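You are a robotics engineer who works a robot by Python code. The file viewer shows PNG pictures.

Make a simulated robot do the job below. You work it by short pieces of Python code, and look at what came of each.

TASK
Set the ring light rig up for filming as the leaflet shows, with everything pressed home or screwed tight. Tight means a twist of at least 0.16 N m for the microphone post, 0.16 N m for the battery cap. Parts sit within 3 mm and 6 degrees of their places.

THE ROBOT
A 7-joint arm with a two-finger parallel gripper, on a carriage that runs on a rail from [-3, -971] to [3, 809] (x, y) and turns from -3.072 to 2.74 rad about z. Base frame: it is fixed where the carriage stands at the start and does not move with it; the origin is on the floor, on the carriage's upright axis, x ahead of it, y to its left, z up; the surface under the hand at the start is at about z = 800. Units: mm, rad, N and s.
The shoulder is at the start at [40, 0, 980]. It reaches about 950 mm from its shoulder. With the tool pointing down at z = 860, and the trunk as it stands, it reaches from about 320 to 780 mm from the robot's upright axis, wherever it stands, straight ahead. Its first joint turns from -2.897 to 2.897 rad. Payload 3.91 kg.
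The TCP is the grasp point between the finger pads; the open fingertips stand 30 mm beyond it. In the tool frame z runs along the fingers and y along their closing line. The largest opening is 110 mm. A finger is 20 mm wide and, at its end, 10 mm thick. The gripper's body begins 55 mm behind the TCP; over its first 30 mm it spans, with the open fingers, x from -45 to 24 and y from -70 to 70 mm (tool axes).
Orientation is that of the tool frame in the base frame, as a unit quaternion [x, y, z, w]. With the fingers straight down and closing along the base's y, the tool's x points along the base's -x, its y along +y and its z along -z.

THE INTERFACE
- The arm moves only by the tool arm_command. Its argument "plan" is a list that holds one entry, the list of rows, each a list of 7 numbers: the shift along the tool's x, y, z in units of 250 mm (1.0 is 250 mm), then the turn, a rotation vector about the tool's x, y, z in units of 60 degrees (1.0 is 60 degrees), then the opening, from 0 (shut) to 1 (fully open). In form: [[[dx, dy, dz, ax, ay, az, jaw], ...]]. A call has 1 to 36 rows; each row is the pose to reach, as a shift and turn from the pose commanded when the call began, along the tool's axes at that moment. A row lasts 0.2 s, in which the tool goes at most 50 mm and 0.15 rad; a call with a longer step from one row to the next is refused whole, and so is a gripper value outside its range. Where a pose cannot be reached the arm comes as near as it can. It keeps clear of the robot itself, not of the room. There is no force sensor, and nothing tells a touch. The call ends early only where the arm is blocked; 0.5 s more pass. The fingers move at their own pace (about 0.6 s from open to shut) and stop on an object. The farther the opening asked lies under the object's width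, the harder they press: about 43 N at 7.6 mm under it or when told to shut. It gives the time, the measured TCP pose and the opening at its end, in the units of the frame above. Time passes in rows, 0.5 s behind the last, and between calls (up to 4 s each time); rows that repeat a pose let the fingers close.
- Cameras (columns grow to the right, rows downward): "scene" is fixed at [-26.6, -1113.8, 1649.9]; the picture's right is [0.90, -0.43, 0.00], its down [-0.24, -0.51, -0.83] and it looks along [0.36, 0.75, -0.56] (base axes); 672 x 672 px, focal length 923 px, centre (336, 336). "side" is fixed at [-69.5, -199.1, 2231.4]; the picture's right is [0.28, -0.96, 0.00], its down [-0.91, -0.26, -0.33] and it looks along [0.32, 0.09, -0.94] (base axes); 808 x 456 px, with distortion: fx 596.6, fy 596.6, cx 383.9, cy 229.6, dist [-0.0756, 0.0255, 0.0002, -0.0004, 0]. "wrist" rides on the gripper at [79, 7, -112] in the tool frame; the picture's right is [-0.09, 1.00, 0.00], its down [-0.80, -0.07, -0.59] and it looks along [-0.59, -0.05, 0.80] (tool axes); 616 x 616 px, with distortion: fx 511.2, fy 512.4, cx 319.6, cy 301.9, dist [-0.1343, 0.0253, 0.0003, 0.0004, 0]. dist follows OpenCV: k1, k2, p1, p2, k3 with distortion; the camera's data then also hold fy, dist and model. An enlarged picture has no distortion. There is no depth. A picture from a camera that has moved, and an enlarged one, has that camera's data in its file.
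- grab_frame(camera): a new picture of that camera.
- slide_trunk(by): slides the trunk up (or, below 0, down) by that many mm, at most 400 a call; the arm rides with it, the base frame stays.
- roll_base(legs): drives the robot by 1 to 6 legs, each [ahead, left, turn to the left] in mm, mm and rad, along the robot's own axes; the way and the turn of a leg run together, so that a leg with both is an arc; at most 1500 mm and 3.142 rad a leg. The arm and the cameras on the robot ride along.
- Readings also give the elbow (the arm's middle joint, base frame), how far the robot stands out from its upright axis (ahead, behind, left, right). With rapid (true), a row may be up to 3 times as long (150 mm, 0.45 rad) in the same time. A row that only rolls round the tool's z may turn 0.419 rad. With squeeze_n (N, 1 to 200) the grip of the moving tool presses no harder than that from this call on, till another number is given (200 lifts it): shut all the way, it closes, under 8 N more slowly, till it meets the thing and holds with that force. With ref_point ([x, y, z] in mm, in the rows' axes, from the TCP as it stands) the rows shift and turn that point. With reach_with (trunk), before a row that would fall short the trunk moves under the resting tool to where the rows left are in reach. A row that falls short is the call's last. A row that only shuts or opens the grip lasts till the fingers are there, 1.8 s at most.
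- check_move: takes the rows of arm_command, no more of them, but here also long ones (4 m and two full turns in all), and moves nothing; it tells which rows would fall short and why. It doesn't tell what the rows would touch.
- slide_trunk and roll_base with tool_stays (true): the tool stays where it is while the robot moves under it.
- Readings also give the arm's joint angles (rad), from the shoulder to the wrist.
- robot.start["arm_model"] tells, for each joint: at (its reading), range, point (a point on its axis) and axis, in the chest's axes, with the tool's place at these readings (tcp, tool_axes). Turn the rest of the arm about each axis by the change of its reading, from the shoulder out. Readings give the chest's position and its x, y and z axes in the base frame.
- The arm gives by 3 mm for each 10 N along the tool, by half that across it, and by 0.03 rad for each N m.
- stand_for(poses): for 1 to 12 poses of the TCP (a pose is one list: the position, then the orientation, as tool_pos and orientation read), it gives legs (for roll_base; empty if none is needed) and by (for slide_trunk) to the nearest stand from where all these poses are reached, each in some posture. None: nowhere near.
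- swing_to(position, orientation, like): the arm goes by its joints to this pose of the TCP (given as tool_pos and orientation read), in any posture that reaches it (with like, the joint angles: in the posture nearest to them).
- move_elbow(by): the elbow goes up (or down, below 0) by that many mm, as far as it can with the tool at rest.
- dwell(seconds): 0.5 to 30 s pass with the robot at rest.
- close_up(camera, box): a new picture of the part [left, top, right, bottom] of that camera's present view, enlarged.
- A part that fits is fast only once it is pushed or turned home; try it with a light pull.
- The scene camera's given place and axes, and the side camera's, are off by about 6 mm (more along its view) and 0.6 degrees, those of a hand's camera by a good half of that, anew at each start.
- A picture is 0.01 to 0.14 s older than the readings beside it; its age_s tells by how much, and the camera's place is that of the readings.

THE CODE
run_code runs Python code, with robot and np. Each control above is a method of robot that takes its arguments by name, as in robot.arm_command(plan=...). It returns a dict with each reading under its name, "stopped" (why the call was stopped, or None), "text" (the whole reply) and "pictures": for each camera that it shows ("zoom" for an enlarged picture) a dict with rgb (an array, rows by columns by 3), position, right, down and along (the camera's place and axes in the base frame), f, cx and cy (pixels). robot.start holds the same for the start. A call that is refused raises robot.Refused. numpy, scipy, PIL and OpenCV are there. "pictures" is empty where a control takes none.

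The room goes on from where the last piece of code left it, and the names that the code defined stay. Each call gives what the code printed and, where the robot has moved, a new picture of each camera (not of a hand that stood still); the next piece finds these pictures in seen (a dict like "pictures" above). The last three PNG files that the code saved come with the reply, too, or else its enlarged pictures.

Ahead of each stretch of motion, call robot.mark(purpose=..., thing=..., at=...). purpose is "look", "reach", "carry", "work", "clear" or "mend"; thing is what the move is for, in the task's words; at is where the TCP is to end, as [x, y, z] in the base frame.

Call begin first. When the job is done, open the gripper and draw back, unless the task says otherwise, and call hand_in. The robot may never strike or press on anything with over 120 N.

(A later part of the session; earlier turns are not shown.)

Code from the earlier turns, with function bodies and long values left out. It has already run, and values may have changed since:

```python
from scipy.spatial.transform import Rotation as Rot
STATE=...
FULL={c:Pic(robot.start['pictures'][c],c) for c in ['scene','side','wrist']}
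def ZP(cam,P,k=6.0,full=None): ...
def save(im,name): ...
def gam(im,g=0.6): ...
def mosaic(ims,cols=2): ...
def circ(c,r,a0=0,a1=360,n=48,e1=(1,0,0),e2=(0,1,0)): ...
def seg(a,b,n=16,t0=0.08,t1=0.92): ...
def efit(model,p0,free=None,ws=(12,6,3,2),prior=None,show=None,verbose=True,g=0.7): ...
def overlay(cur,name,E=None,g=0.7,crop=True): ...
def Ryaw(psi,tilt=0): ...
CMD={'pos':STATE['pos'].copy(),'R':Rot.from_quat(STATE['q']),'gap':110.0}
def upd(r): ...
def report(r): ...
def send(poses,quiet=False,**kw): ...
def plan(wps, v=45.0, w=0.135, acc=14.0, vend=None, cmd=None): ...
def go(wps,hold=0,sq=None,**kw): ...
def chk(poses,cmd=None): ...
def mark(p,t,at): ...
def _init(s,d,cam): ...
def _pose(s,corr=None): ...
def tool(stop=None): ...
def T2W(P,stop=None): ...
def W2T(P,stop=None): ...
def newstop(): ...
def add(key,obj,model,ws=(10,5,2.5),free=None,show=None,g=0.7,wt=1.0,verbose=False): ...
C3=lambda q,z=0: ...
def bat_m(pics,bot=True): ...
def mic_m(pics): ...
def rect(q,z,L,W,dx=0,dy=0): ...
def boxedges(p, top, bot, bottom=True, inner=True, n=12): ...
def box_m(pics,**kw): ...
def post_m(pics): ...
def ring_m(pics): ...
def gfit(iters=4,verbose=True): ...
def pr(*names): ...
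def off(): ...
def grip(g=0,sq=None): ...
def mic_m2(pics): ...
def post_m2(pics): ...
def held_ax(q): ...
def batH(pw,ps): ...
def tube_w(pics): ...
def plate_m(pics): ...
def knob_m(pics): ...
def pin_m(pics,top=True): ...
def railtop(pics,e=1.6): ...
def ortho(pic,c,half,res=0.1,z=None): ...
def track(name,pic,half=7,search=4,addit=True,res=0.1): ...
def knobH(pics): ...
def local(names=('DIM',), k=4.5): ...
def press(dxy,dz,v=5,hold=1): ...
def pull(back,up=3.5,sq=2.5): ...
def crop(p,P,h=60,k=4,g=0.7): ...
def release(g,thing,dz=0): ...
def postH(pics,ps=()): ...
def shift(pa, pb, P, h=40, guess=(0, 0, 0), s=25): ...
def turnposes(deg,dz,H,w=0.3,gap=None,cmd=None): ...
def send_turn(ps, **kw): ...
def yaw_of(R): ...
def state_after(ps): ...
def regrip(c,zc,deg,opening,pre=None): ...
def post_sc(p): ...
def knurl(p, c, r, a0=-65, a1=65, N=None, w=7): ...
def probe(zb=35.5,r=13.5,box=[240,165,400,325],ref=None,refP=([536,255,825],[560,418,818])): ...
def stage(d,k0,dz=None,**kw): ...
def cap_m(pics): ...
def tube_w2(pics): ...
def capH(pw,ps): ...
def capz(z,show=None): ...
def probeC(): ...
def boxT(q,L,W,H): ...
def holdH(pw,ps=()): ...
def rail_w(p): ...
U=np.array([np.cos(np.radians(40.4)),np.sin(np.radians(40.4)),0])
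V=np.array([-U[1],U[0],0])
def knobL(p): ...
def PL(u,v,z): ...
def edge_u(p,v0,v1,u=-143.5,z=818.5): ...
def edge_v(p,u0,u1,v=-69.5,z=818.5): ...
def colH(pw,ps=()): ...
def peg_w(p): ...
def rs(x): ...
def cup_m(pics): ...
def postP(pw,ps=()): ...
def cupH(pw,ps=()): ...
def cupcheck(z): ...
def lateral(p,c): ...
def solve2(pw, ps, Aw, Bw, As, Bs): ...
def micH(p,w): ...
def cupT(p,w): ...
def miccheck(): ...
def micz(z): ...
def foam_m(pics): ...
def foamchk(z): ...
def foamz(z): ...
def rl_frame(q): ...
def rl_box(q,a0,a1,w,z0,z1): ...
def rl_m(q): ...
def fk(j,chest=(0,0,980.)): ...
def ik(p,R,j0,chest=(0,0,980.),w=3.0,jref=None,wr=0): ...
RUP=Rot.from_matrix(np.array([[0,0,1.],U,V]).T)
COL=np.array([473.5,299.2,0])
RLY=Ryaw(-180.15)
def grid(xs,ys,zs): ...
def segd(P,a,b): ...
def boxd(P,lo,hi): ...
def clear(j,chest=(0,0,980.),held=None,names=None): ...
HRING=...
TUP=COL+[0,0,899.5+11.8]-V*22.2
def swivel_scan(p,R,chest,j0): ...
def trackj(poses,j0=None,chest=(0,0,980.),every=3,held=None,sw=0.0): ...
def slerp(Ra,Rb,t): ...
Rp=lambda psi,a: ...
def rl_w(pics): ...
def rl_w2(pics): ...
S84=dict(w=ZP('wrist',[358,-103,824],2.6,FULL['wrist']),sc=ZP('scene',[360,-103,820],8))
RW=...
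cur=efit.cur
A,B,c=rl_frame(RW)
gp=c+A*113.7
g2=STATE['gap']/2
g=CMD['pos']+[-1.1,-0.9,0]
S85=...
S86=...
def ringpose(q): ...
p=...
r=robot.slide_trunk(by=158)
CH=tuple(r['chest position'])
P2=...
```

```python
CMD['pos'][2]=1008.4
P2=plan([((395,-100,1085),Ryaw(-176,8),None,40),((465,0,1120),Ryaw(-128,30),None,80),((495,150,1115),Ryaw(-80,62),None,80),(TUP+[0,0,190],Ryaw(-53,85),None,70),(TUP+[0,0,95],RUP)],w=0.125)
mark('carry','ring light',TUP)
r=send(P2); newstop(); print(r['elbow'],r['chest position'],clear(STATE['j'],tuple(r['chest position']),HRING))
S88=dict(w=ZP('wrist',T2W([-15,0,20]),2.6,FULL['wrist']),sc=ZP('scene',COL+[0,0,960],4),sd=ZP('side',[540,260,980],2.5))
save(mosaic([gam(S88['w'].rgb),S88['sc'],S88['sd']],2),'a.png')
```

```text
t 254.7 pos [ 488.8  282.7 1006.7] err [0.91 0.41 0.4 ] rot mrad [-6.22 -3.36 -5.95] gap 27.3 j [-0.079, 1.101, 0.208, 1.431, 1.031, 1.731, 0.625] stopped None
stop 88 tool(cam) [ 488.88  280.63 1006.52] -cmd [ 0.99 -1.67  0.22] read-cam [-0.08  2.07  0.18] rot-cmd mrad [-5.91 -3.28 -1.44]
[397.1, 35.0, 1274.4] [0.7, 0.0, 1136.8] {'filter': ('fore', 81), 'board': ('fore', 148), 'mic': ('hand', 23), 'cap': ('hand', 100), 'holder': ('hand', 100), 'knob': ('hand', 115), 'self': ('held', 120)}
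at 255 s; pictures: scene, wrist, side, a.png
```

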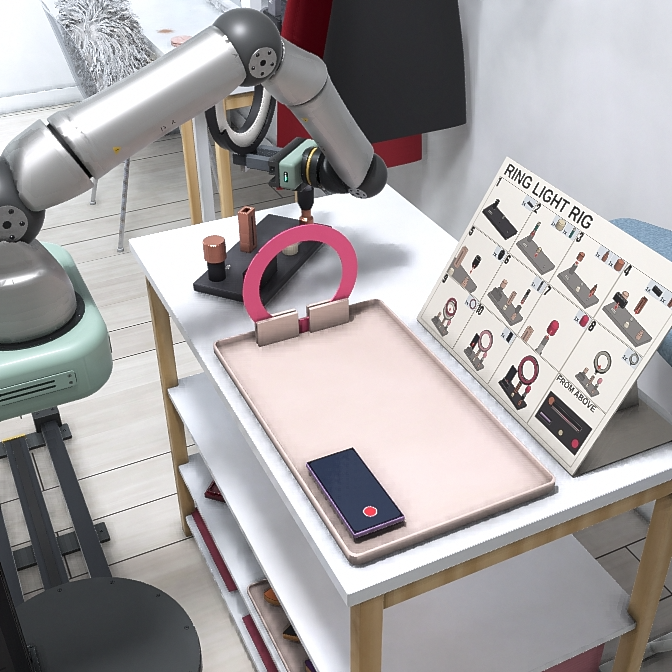

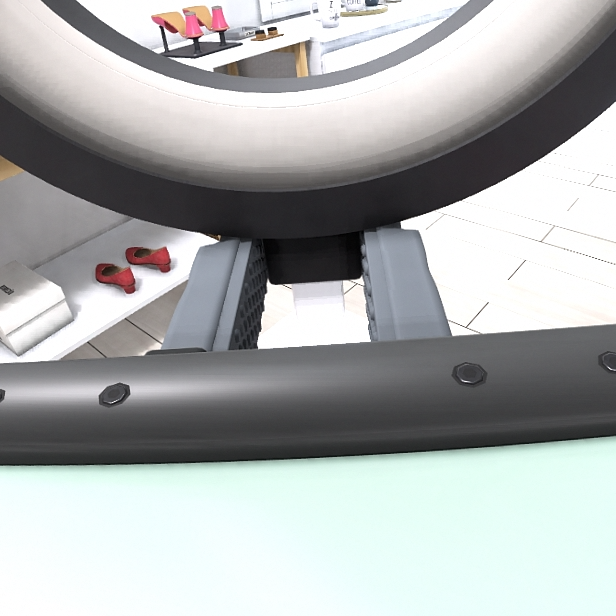

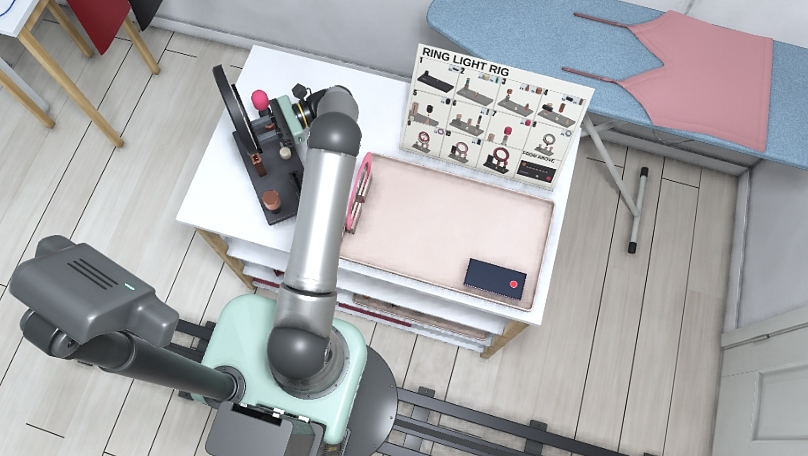

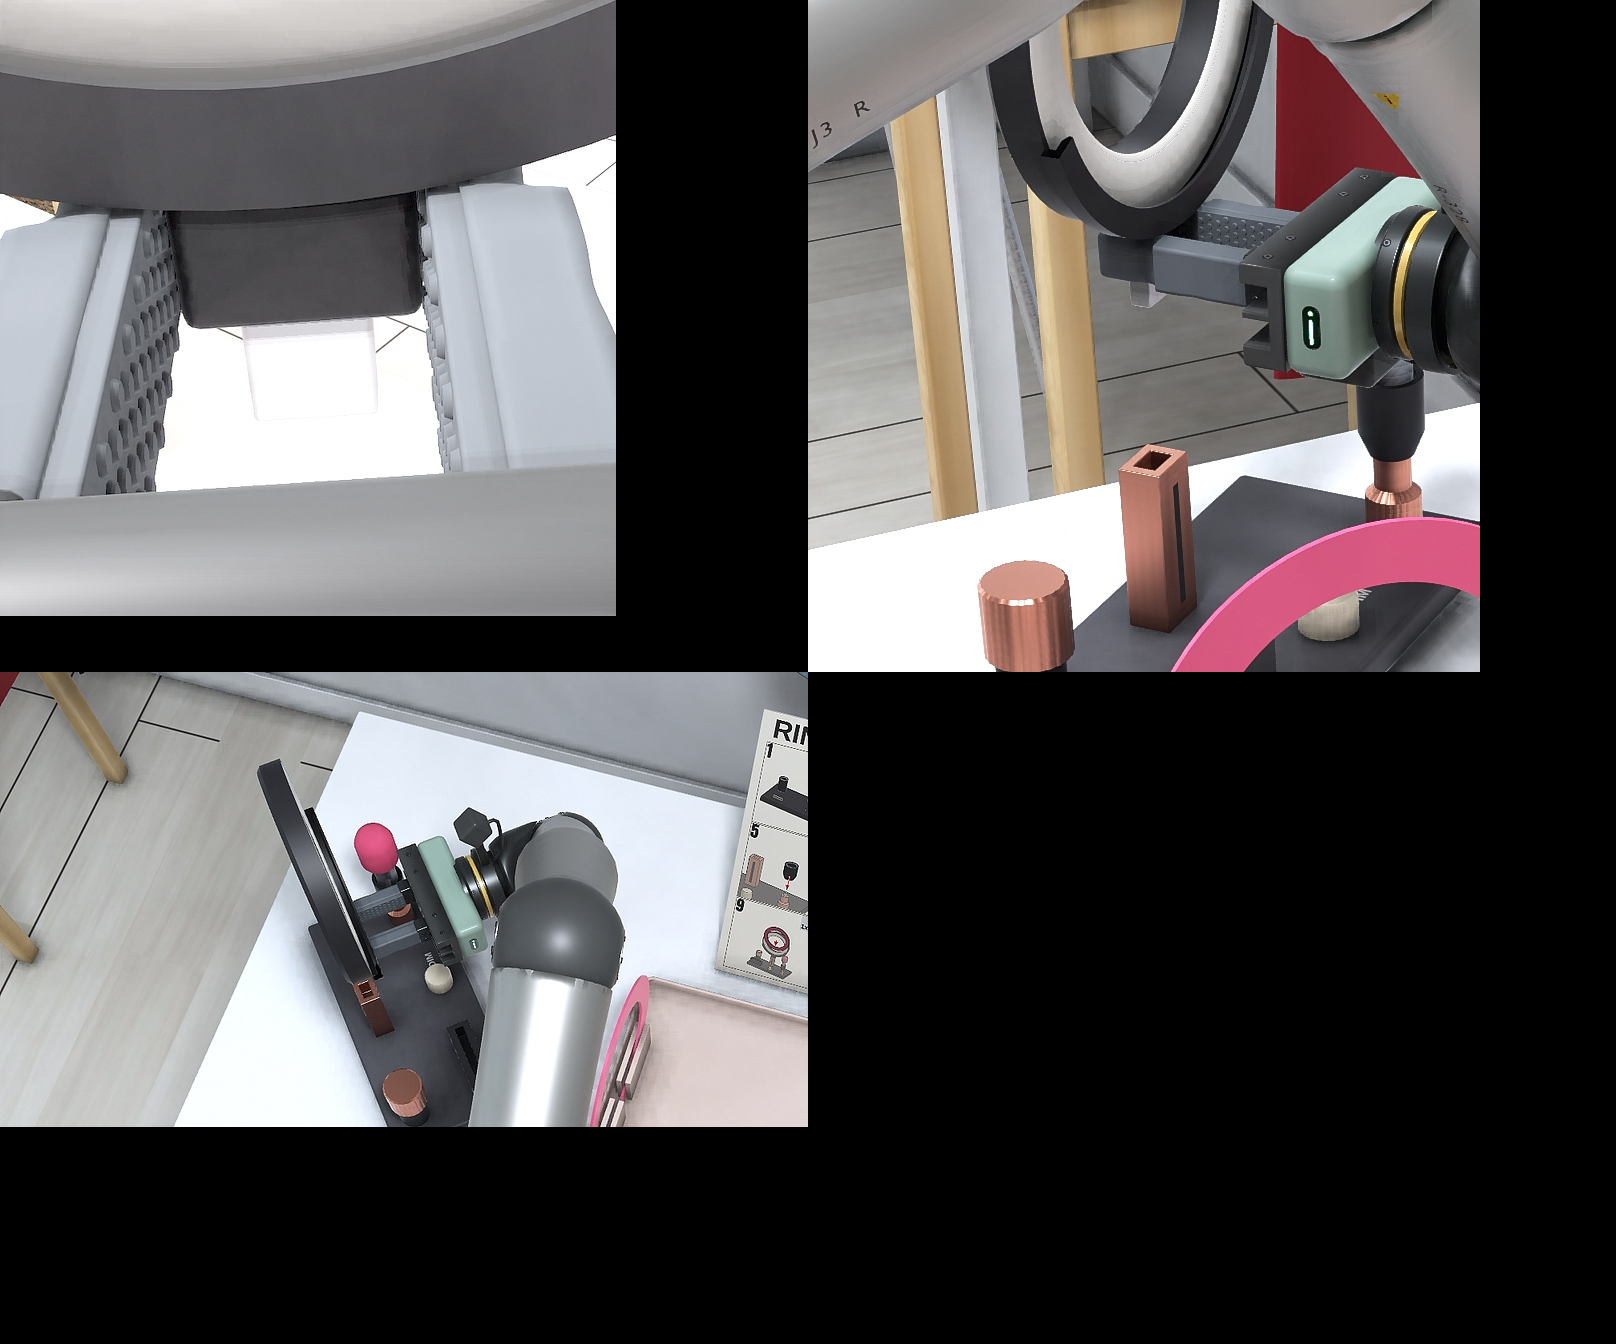

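```python
def rfr(q):
    R=Rot.from_rotvec(U*q['tu']*1e-3+V*q['tv']*1e-3+np.array([0,0,q['tz']*1e-3])); O=COL+U*q['u']+V*q['v']+[0,0,q['z']]
    return O,R.apply(U),R.apply(V),R.apply([0,0,1.])
def RK(q,r,dv,a0,a1,n=24):
    O,eu,ev,ez=rfr(q); return circ(O+ez*142.3+ev*dv,r,a0,a1,n,eu,ez)
def RP(q,u,v,z):
    O,eu,ev,ez=rfr(q); return O+eu*u+ev*v+ez*z
S88.update(sd2=ZP('side',COL+[0,0,1150],3.6),sc2=ZP('scene',COL+[0,0,1070],6),sc3=ZP('scene',COL+[0,0,940],8),wf=ZP('wrist',T2W([25,0,5]),1.3,FULL['wrist']))
def held_ring(sd,sc,sc3=None):
    def m(q):
        o=[(sd,RK(q,100,10,65,200,50)),(sd,RK(q,100,-10,70,140,30))]
        o+=[(sc,RK(q,100,10,185,235)),(sc,RK(q,69.8,10,-75,-10)),(sc,RK(q,69.8,-10,-95,0)),(sc,RK(q,69.8,-10,190,250)),(sc,RK(q,104,-20.4,-55,-28))]
        return o
    return m
q0=dict(u=0.5,v=-1.5,z=1006.5-28.8,tu=0,tv=0,tz=0)
overlay(held_ring(S88['sd2'],S88['sc2'])(q0),'b.png',crop=False)
HR=efit(held_ring(S88['sd2'],S88['sc2']),q0,ws=(10,5,3,2),prior=dict(z=(q0['z'],0.7),u=(0.5,1),v=(-1.5,1),tv=(-1,5)),show='a.png')
print('tool rot vs RUP (U,V,z)',(lambda r:(r@U,r@V,r[2]))((Rot.from_matrix(tool()[1])*RUP.inv()).as_rotvec()*1e3))
```

```text
u=1.11(±1.17) v=-2.98(±0.41) z=978.22(±0.23) tu=-9.70(±1.86) tv=0.85(±7.81) tz=-1.88(±0.85) | n 135 med 0.08
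tool rot vs RUP (U,V,z) (np.float64(-6.629761726024369), np.float64(1.3336964587795228), np.float64(-1.4445049932437852))
at 255 s; pictures: b.png, a.png
```

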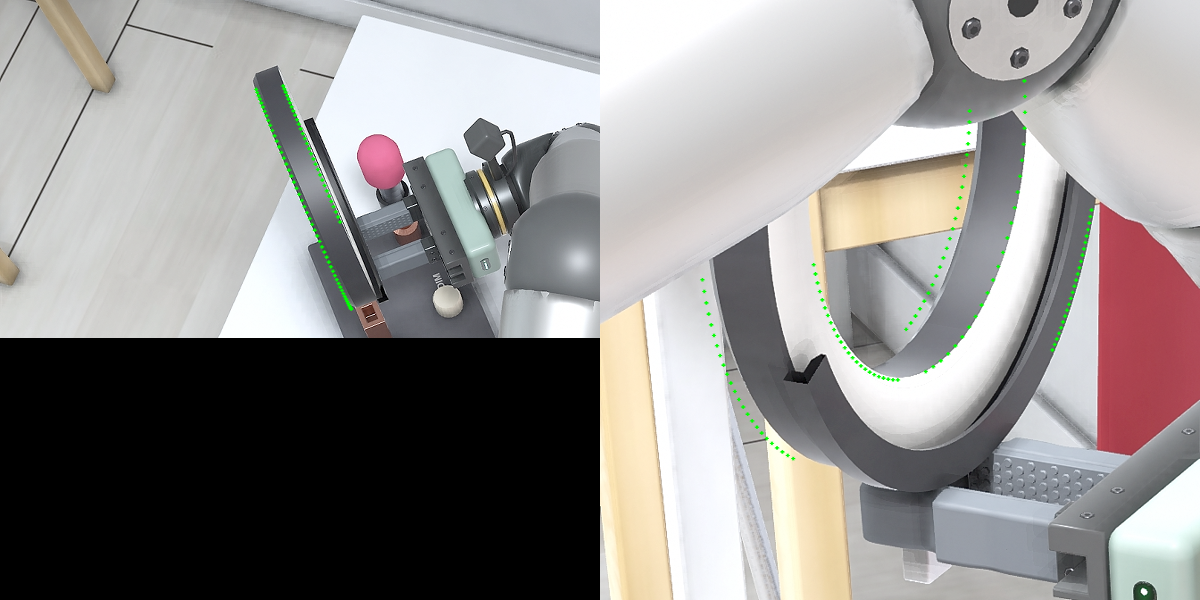

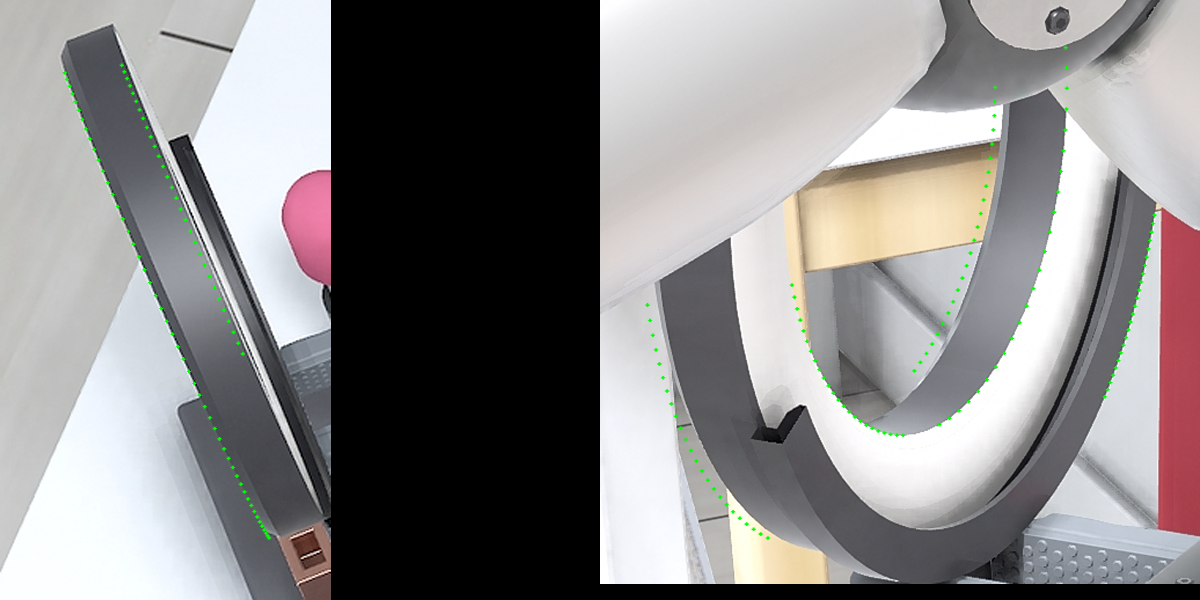

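```python
RU2=Rot.from_rotvec(U*0.008+np.array([0,0,0.0015]))*RUP
p=CMD['pos']+V*2.7; p[2]=934.5
mark('carry','ring light',TUP)
r=go([(p,RU2)],v=22,acc=9); newstop(); print(r['elbow'],clear(STATE['j'],tuple(r['chest position']),HRING))
S89=dict(w=ZP('wrist',T2W([-27,0,17]),4,FULL['wrist']),sc=ZP('scene',COL+[0,0,905],12),sd=ZP('side',COL+[0,0,1000],4))
save(mosaic([gam(S89['w'].rgb),gam(S89['sc'].rgb),S89['sd']],2),'a.png')
```

```text
6 rows
t 256.3 pos [484.8 283.9 935.9] err [-1.34 -0.45  1.4 ] rot mrad [-1.06 -4.38 -4.89] gap 27.3 j [-0.087, 1.257, 0.202, 1.349, 1.004, 1.705, 0.557] stopped None
stop 89 tool(cam) [485.1  283.37 936.05] -cmd [-1.04 -0.98  1.55] read-cam [-0.3   0.53 -0.15] rot-cmd mrad [-1.17 -6.45 -3.99]
[412.6, 41.1, 1221.4] {'filter': ('fore', 44), 'board': ('fore', 129), 'mic': ('hand', 24), 'cap': ('fing', 60), 'holder': ('hand', 32), 'knob': ('hand', 43), 'self': ('held', 123)}
at 256 s; pictures: scene, wrist, side, a.png
```

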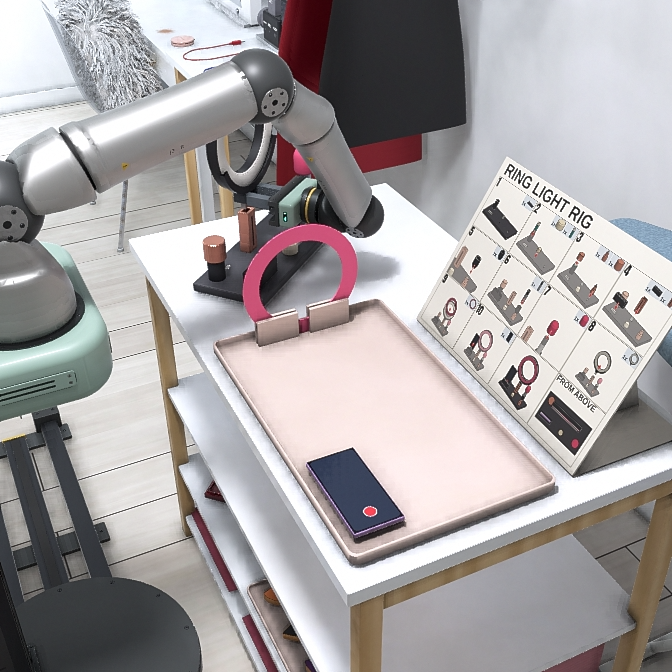

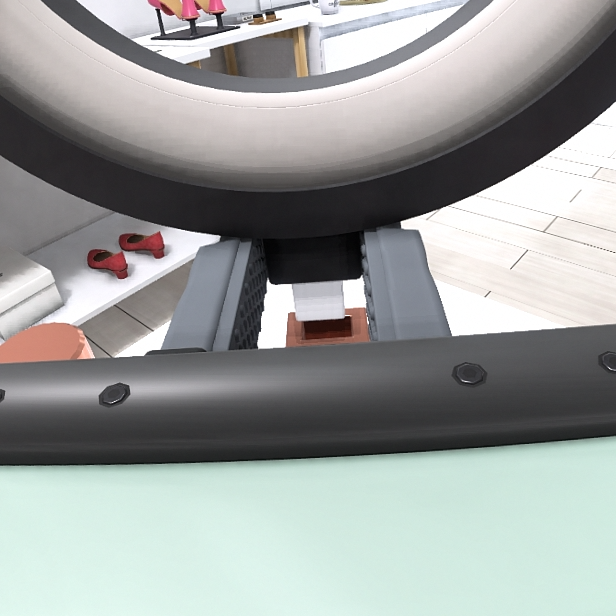

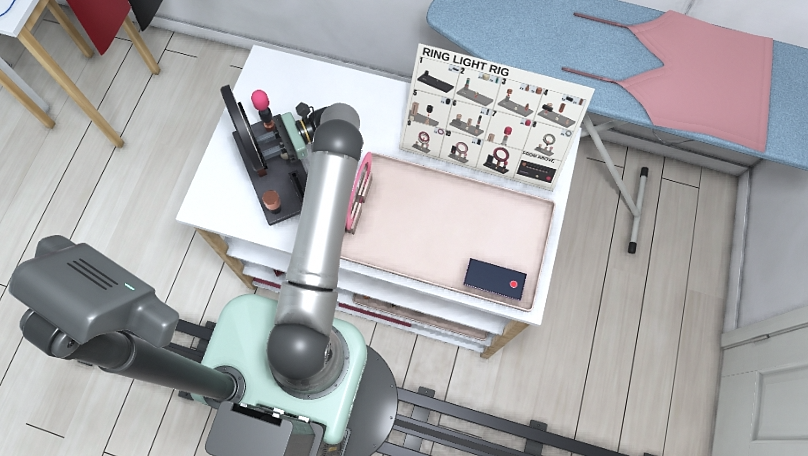

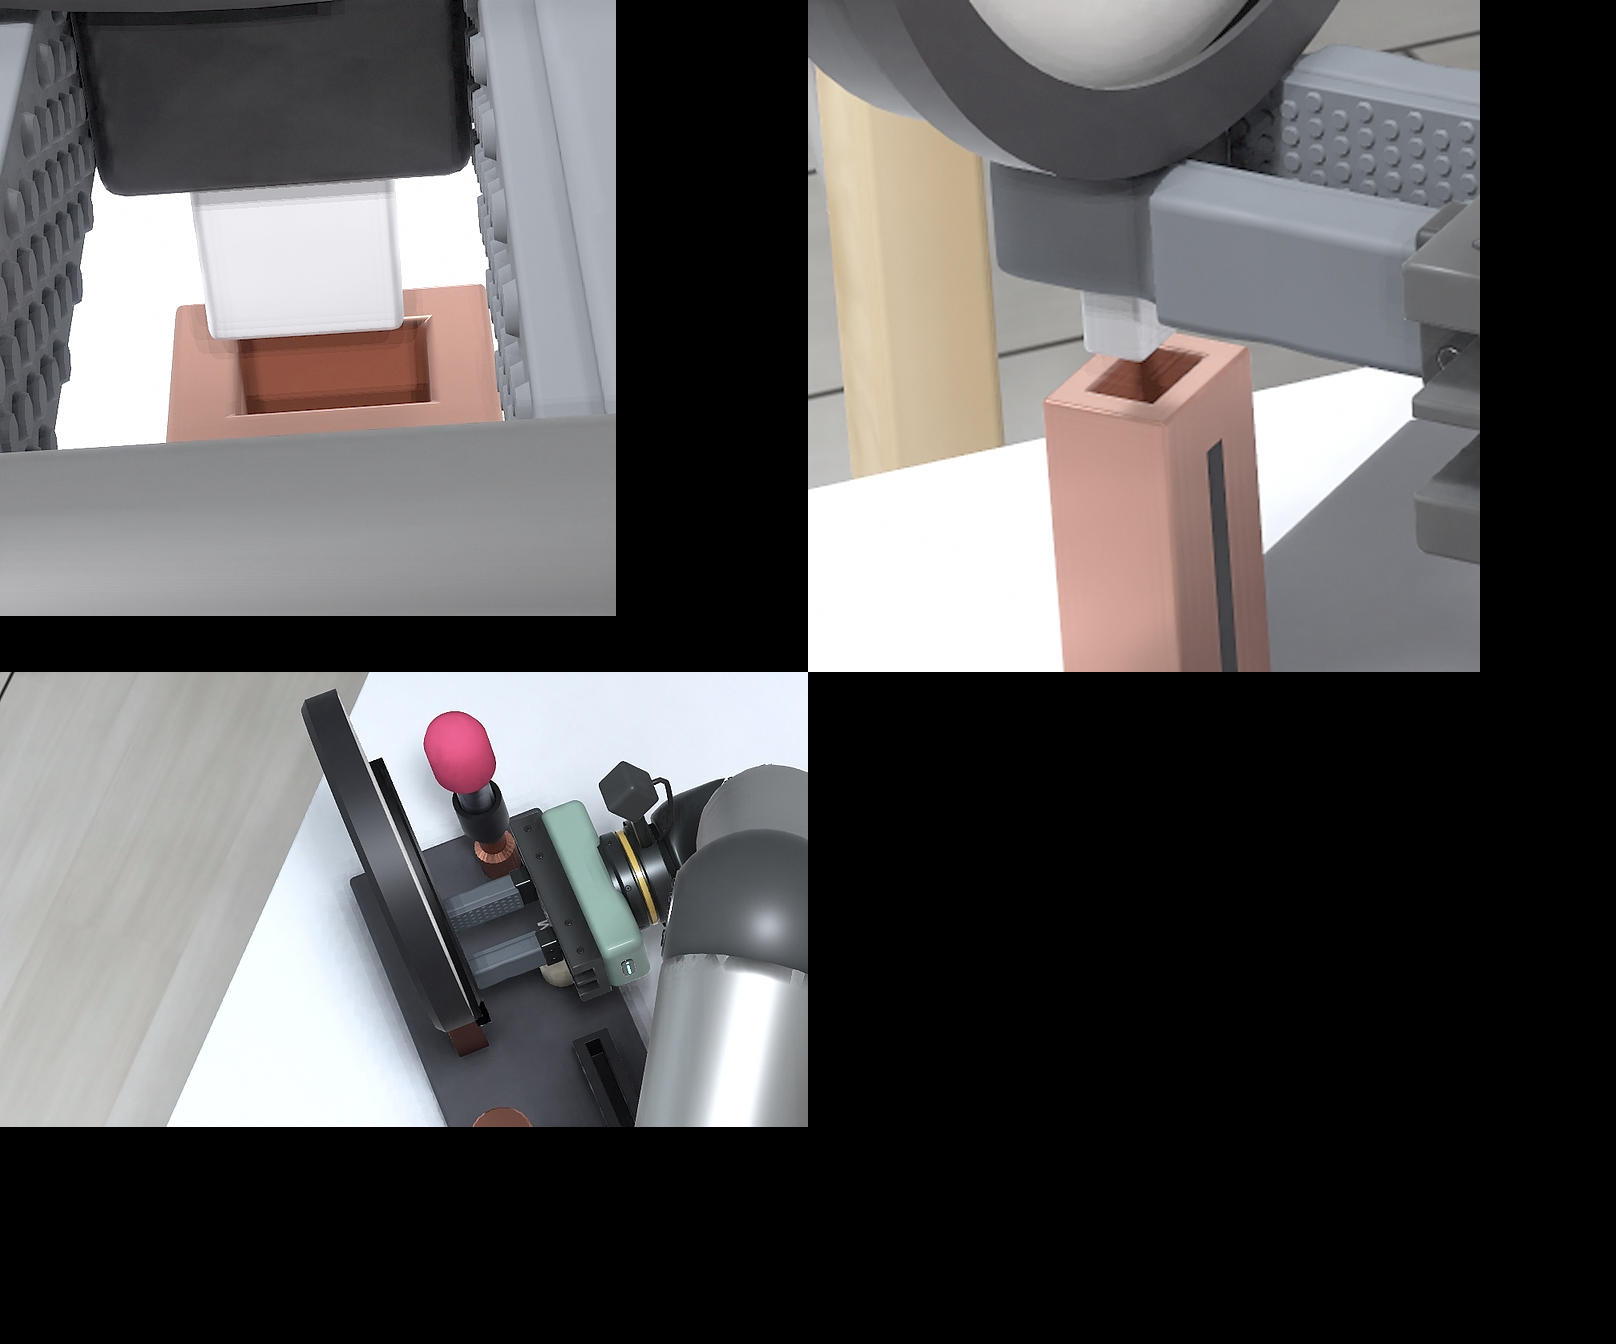

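```python
def plugrel(pw,ps,dz0,du0=0,dv0=0,show='a.png'):
    l=lateral(ps,COL)
    def m(q):
        o=[]
        cw=COL+U*q['uw']+V*q['vw']+[0,0,899.5]; cs=COL+l*q['ls']+[0,0,899.5+q['zs']]
        P=lambda c,u,v,z=0:c+U*u+V*v+[0,0,z]
        o+=[(pw,seg(P(cw,s*13.88,-5),P(cw,s*13.88,9),12)) for s in(-1,1)]+[(pw,seg(P(cw,7.5,10.22),P(cw,13,10.22),10)),(pw,seg(P(cw,-13.3,10.22),P(cw,-11.6,10.22),5))]
        o+=[(ps,seg(P(cs,-13.88,10.22,-3),P(cs,-13.88,10.22,-35))),(ps,seg(P(cs,13.88,-10.22,-8),P(cs,13.88,-10.22,-35))),(ps,seg(P(cs,-13.88,10.22),P(cs,-2,10.22),10)),(ps,seg(P(cs,13.88,-10.22),P(cs,13.88,3),10))]
        d=U*q['du']+V*q['dv']+[0,0,q['dz']]; a,b=q['a'],q['b']; w=cw+d; s_=cs+d
        o+=[(pw,seg(P(w,s*a,-b,1),P(w,s*a,-b,12),12)) for s in(-1,1)]+[(pw,seg(P(w,-a,-b),P(w,a,-b),14,0.15,0.85))]
        o+=[(ps,seg(P(s_,-a,b,1),P(s_,-a,b,7),8)),(ps,seg(P(s_,-a,b),P(s_,-a,-b),10,0.15,0.85)),(ps,seg(P(s_,-a,-b),P(s_,a,-b),10,0.1,0.6))]
        return o
    q=efit(m,dict(uw=0,vw=0,ls=0,zs=0,du=du0,dv=dv0,dz=dz0,a=7.8,b=4.7),ws=(18,9,4,2),prior=dict(b=(4.7,0.1)),show=show); return q
Q=plugrel(S89['w'],S89['sc'],8,-1.5,0)
```

```text
uw=0.01(±0.03) vw=1.61(±0.05) ls=0.20(±0.04) zs=-0.57(±0.04) du=-1.56(±0.03) dv=0.20(±0.07) dz=7.25(±0.07) a=7.82(±0.02) b=4.74(±0.05) | n 156 med 0.24
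at 256 s; pictures: a.png
```

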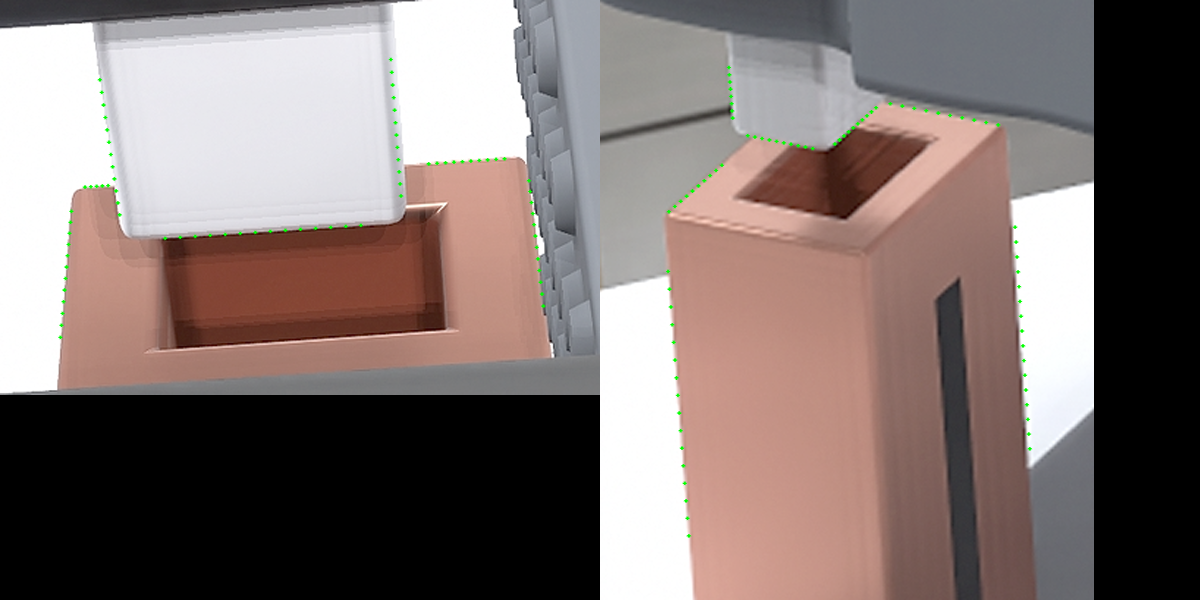

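```python
p=CMD['pos']+U*1.55-V*0.2+[0,0,-5]
r=send([((p+CMD['pos'])/2+U*0.4,RU2,0),(p,RU2,0)]); newstop()
S90=dict(w=ZP('wrist',T2W([-27,0,17]),4,FULL['wrist']),sc=ZP('scene',COL+[0,0,905],12))
Q=plugrel(S90['w'],S90['sc'],2.3,0,0)
```

```text
t 257.2 pos [486.6 284.6 931. ] err [-0.85 -0.6   1.5 ] rot mrad [-1.65 -5.67 -4.3 ] gap 27.3 j [-0.089, 1.271, 0.202, 1.335, 1.004, 1.705, 0.557] stopped None
stop 90 tool(cam) [487.07 283.92 930.45] -cmd [-0.38 -1.28  0.95] read-cam [-0.47  0.68  0.55] rot-cmd mrad [-0.37 -4.78 -6.45]
uw=0.56(±0.04) vw=-0.30(±0.04) ls=0.20(±0.05) zs=-0.51(±0.08) du=0.02(±0.04) dv=-0.09(±0.08) dz=2.90(±0.10) a=7.89(±0.02) b=4.87(±0.07) | n 148 med 0.35
at 257 s; pictures: scene, wrist, side, a.png
```

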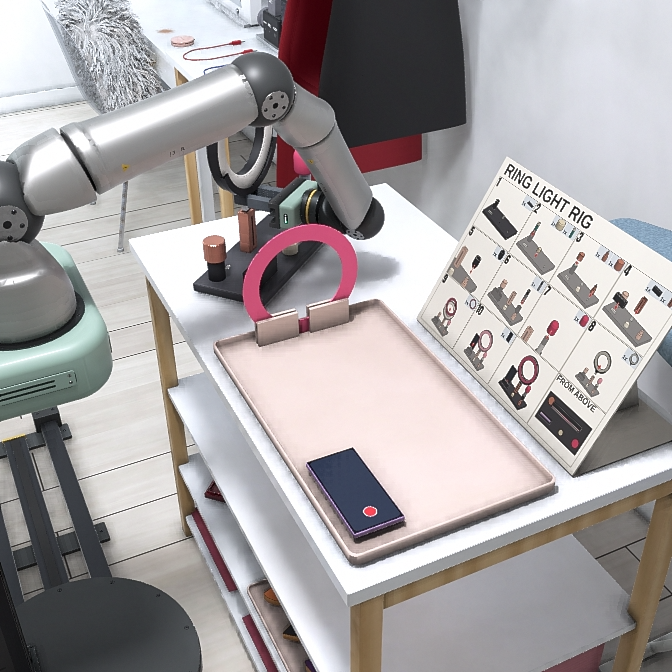

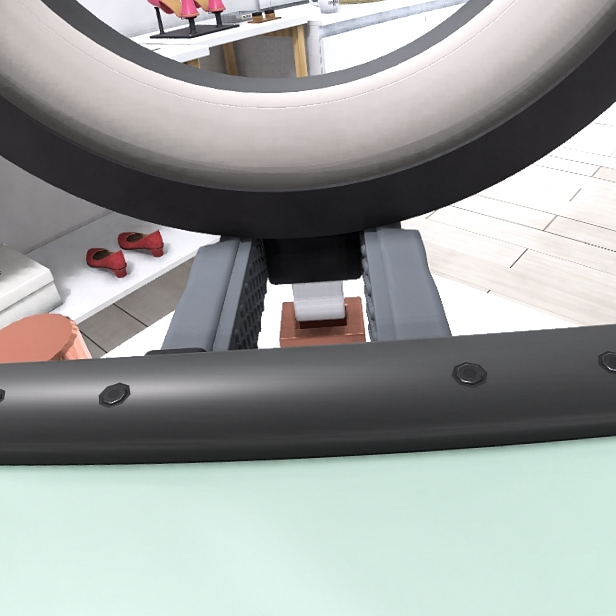

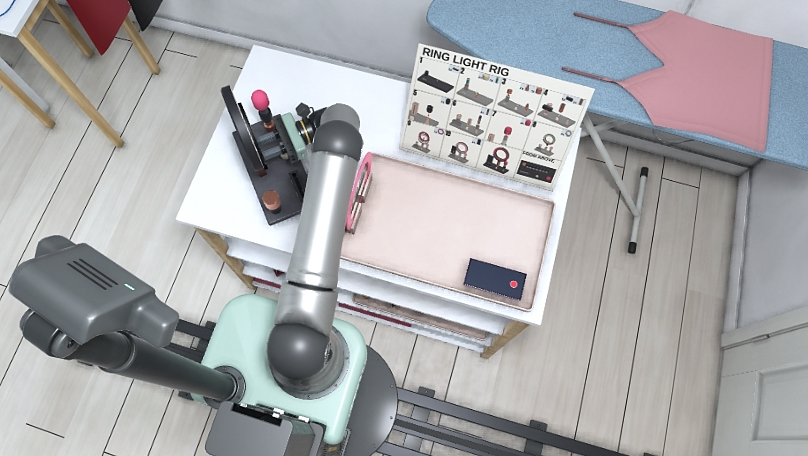

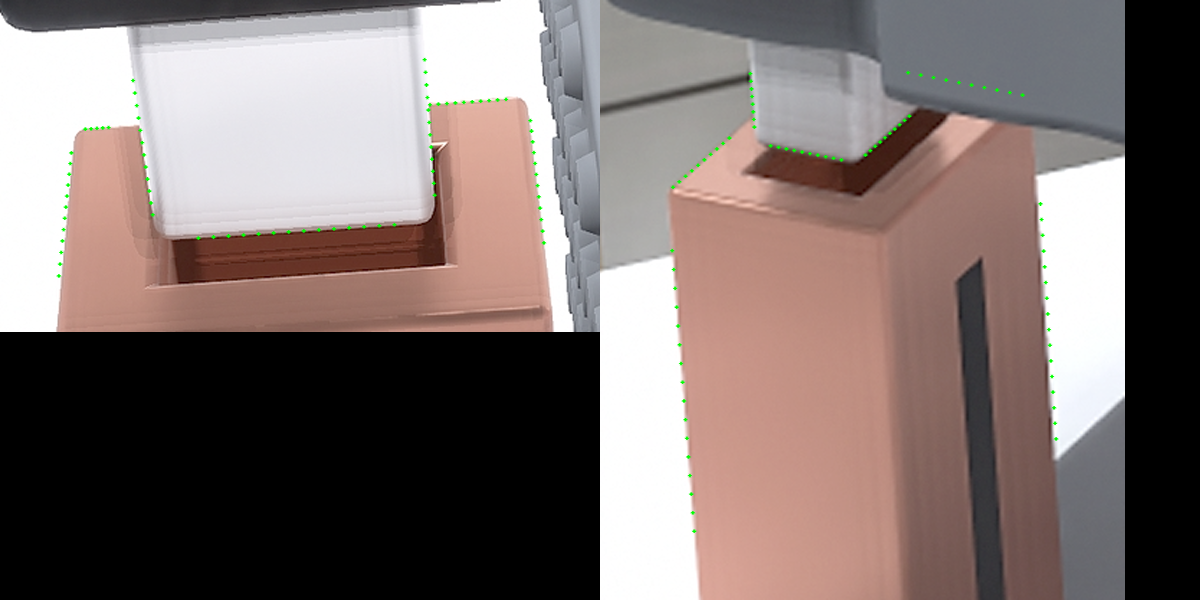

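```python
zs=CMD['pos'][2]; mark('work','ring light',CMD['pos']+[0,0,-24])
r=press((0,0),10,v=4,hold=0)
if STATE['pos'][2]-CMD['pos'][2]<3.5:
    r=go([(CMD['pos']+[0,0,-14.3],)],v=4,acc=3,hold=1)
newstop(); print(r['elbow'],clear(STATE['j'],tuple(r['chest position']),HRING))
S91=dict(w=ZP('wrist',T2W([-15,0,17]),4,FULL['wrist']),sc=ZP('scene',COL+[0,0,905],12),sc2=ZP('scene',COL+[0,0,990],5),sd=ZP('side',COL+[0,0,1000],4))
print('ring shift',shift(S90['sc'],S91['sc'],COL+[0,0,945]-V*20,h=60,guess=(0,0,-20)))
save(mosaic([gam(S91['w'].rgb),gam(S91['sc'].rgb),S91['sc2'],S91['sd']],2),'a.png')
```

```text
t 258.4 pos [487.7 285.3 921.3] err [0.25 0.1  1.8 ] rot mrad [ 0.14 -1.83  1.44] gap 27.3 j [-0.103, 1.299, 0.185, 1.307, 1.011, 1.719, 0.548] stopped None
6 rows
t 259.6 pos [486.7 284.7 910.7] err [-0.75 -0.5   5.5 ] rot mrad [ 3.39 -4.89  0.73] gap 27.3 j [-0.105, 1.323, 0.185, 1.288, 1.007, 1.717, 0.541] stopped None
stop 91 tool(cam) [486.7  283.3  910.09] -cmd [-0.75 -1.91  4.89] read-cam [0.   1.4  0.61] rot-cmd mrad [ 3.15 -2.83 -1.3 ]
[414.3, 45.4, 1193.8] {'filter': ('fore', 35), 'board': ('fore', 126), 'mic': ('hand', 23), 'cap': ('fing', 53), 'holder': ('hand', 9), 'knob': ('hand', 17), 'self': ('held', 121)}
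ring shift (np.float64(-0.02), np.float64(-20.01), 0.85)
at 260 s; pictures: scene, wrist, side, a.png
```

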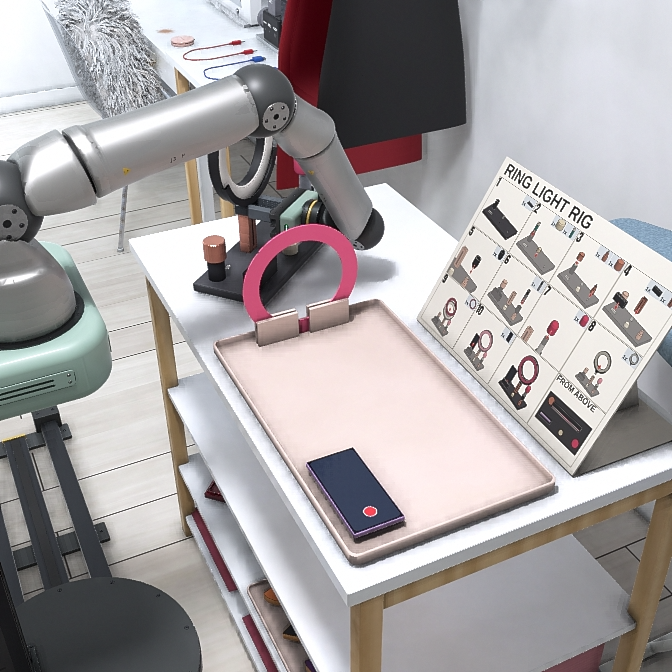

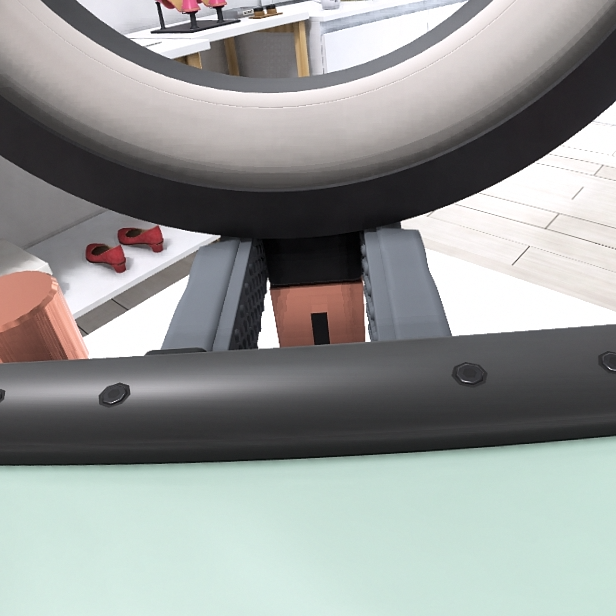

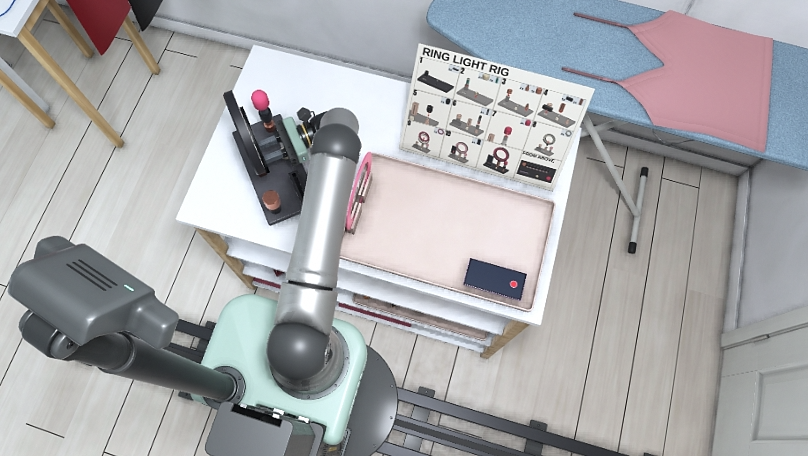

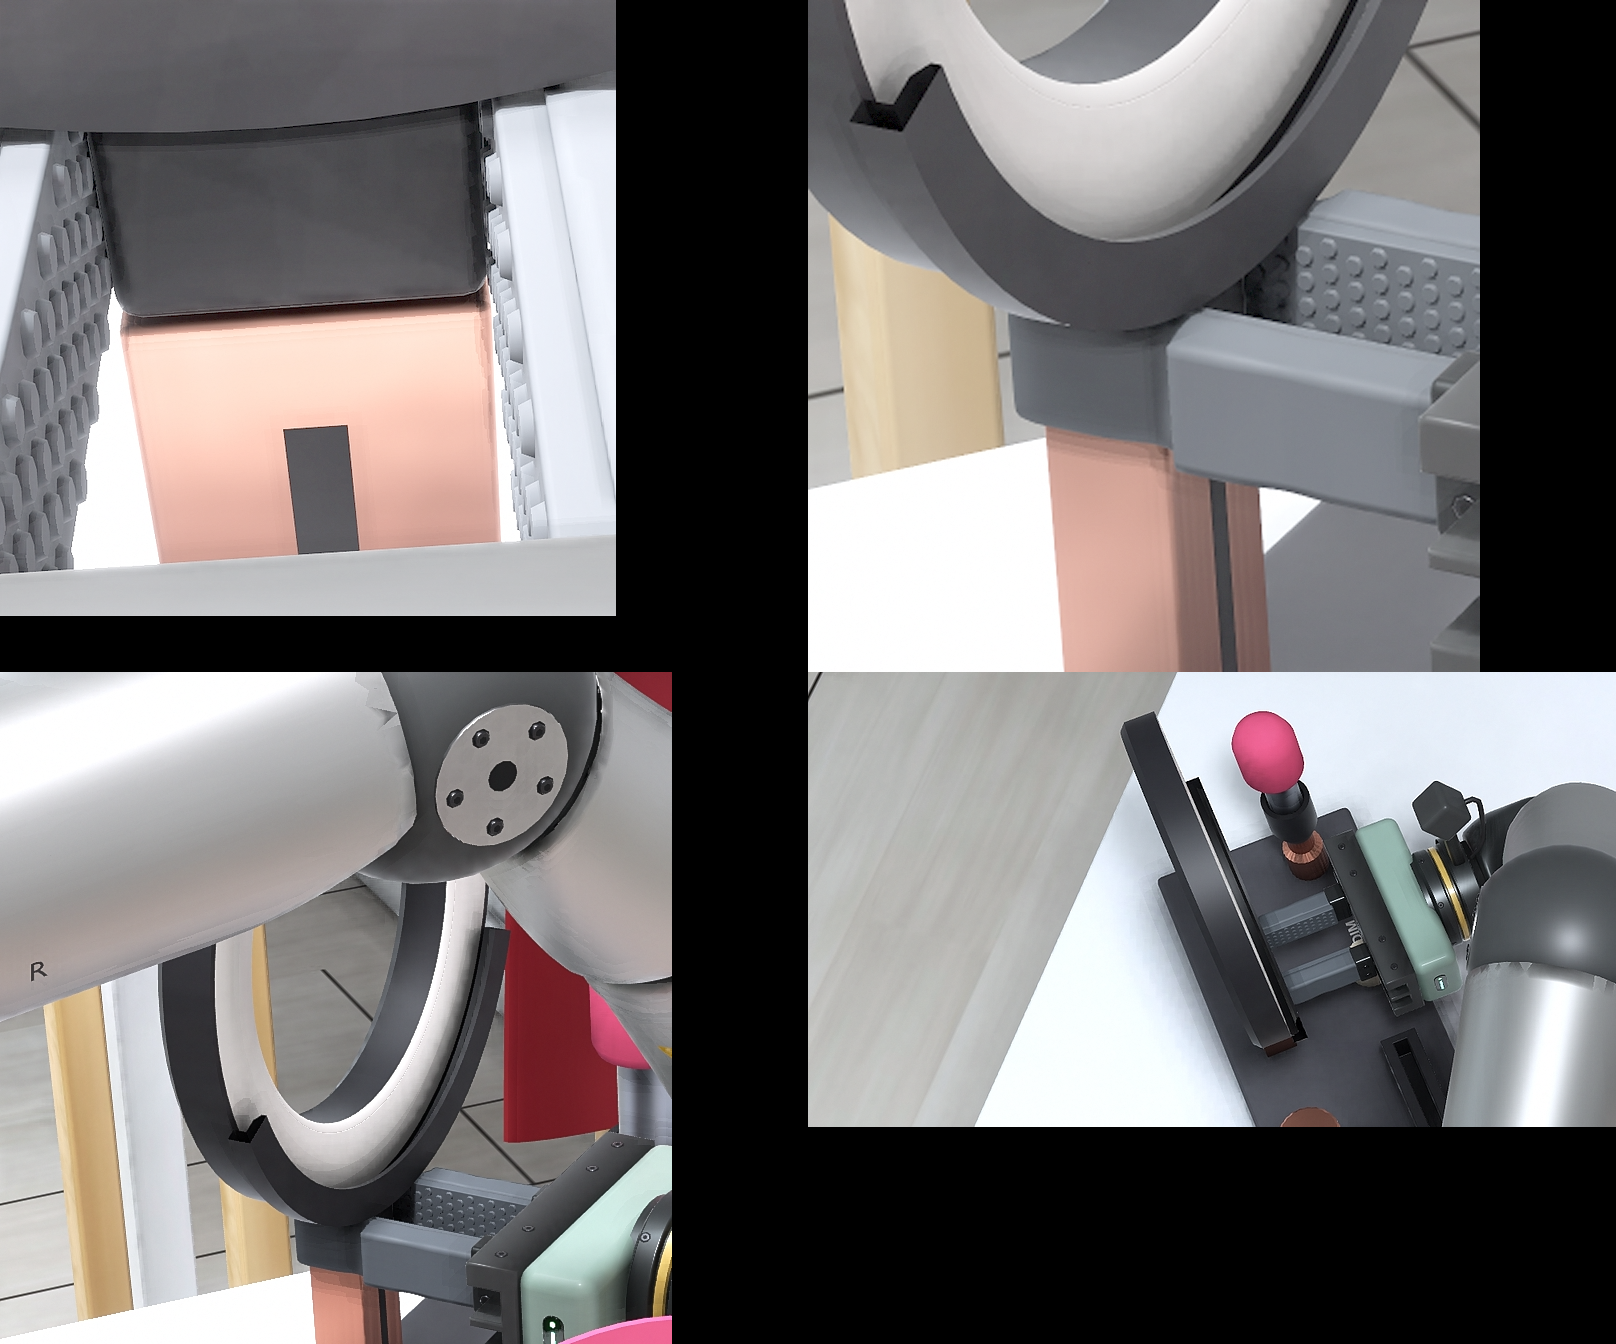

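```python
mark('work','ring light',CMD['pos']+[0,0,6.6])
r=pull(4.8,1.8,sq=4); newstop()
S92=dict(w=ZP('wrist',T2W([-15,0,17]),4,FULL['wrist']),sc=ZP('scene',COL+[0,0,905],12),sc2=ZP('scene',COL+[0,0,990],5))
print('ring shift',shift(S91['sc'],S92['sc'],COL+[0,0,945]-V*20-U*20,h=60))
print('column shift',shift(S91['sc'],S92['sc'],COL+[0,0,875]-V*10+U*8,h=50))
print('finger shift',shift(S91['sc'],S92['sc'],T2W([0,24,-35]),h=60))
save(mosaic([gam(S92['w'].rgb),gam(S92['sc'].rgb)],2),'a.png')
```

```text
t 260.9 pos [486.6 284.7 910.7] err [-0.85 -0.5  -1.1 ] rot mrad [-1.05 -4.39 -1.14] gap 27.9 j [-0.103, 1.319, 0.185, 1.293, 1.005, 1.714, 0.543] stopped None
stop 92 tool(cam) [486.37 283.18 910.39] -cmd [-1.08 -2.02 -1.41] read-cam [0.23 1.52 0.31] rot-cmd mrad [-0.65 -6.58  0.2 ]
ring shift (np.float64(-0.09), np.float64(-0.04), 0.98)
column shift (np.float64(-0.01), np.float64(0.0), 1.0)
Traceback (most recent call last):
  File "code129", line 7, in <module>
    print('finger shift',shift(S91['sc'],S92['sc'],T2W([0,24,-35]),h=60))
                         ~~~~~^^^^^^^^^^^^^^^^^^^^^^^^^^^^^^^^^^^^^^^^^^
  File "code52", line 7, in shift
    S=cv2.matchTemplate(B,A,cv2.TM_CCOEFF_NORMED); j,i=np.unravel_index(S.argmax(),S.shape); j=np.clip(j,1,S.shape[0]-2); i=np.clip(i,1,S.shape[1]-2)
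cv2.error: OpenCV(4.12.0) /io/opencv/modules/imgproc/src/templmatch.cpp:587: error: (-215:Assertion failed) corr.rows <= img.rows + templ.rows - 1 && corr.cols <= img.cols + templ.cols - 1 in function 'crossCorr'
at 261 s; pictures: scene, wrist, side, 605_zoom.png, 606_zoom.png, 607_zoom.png
```

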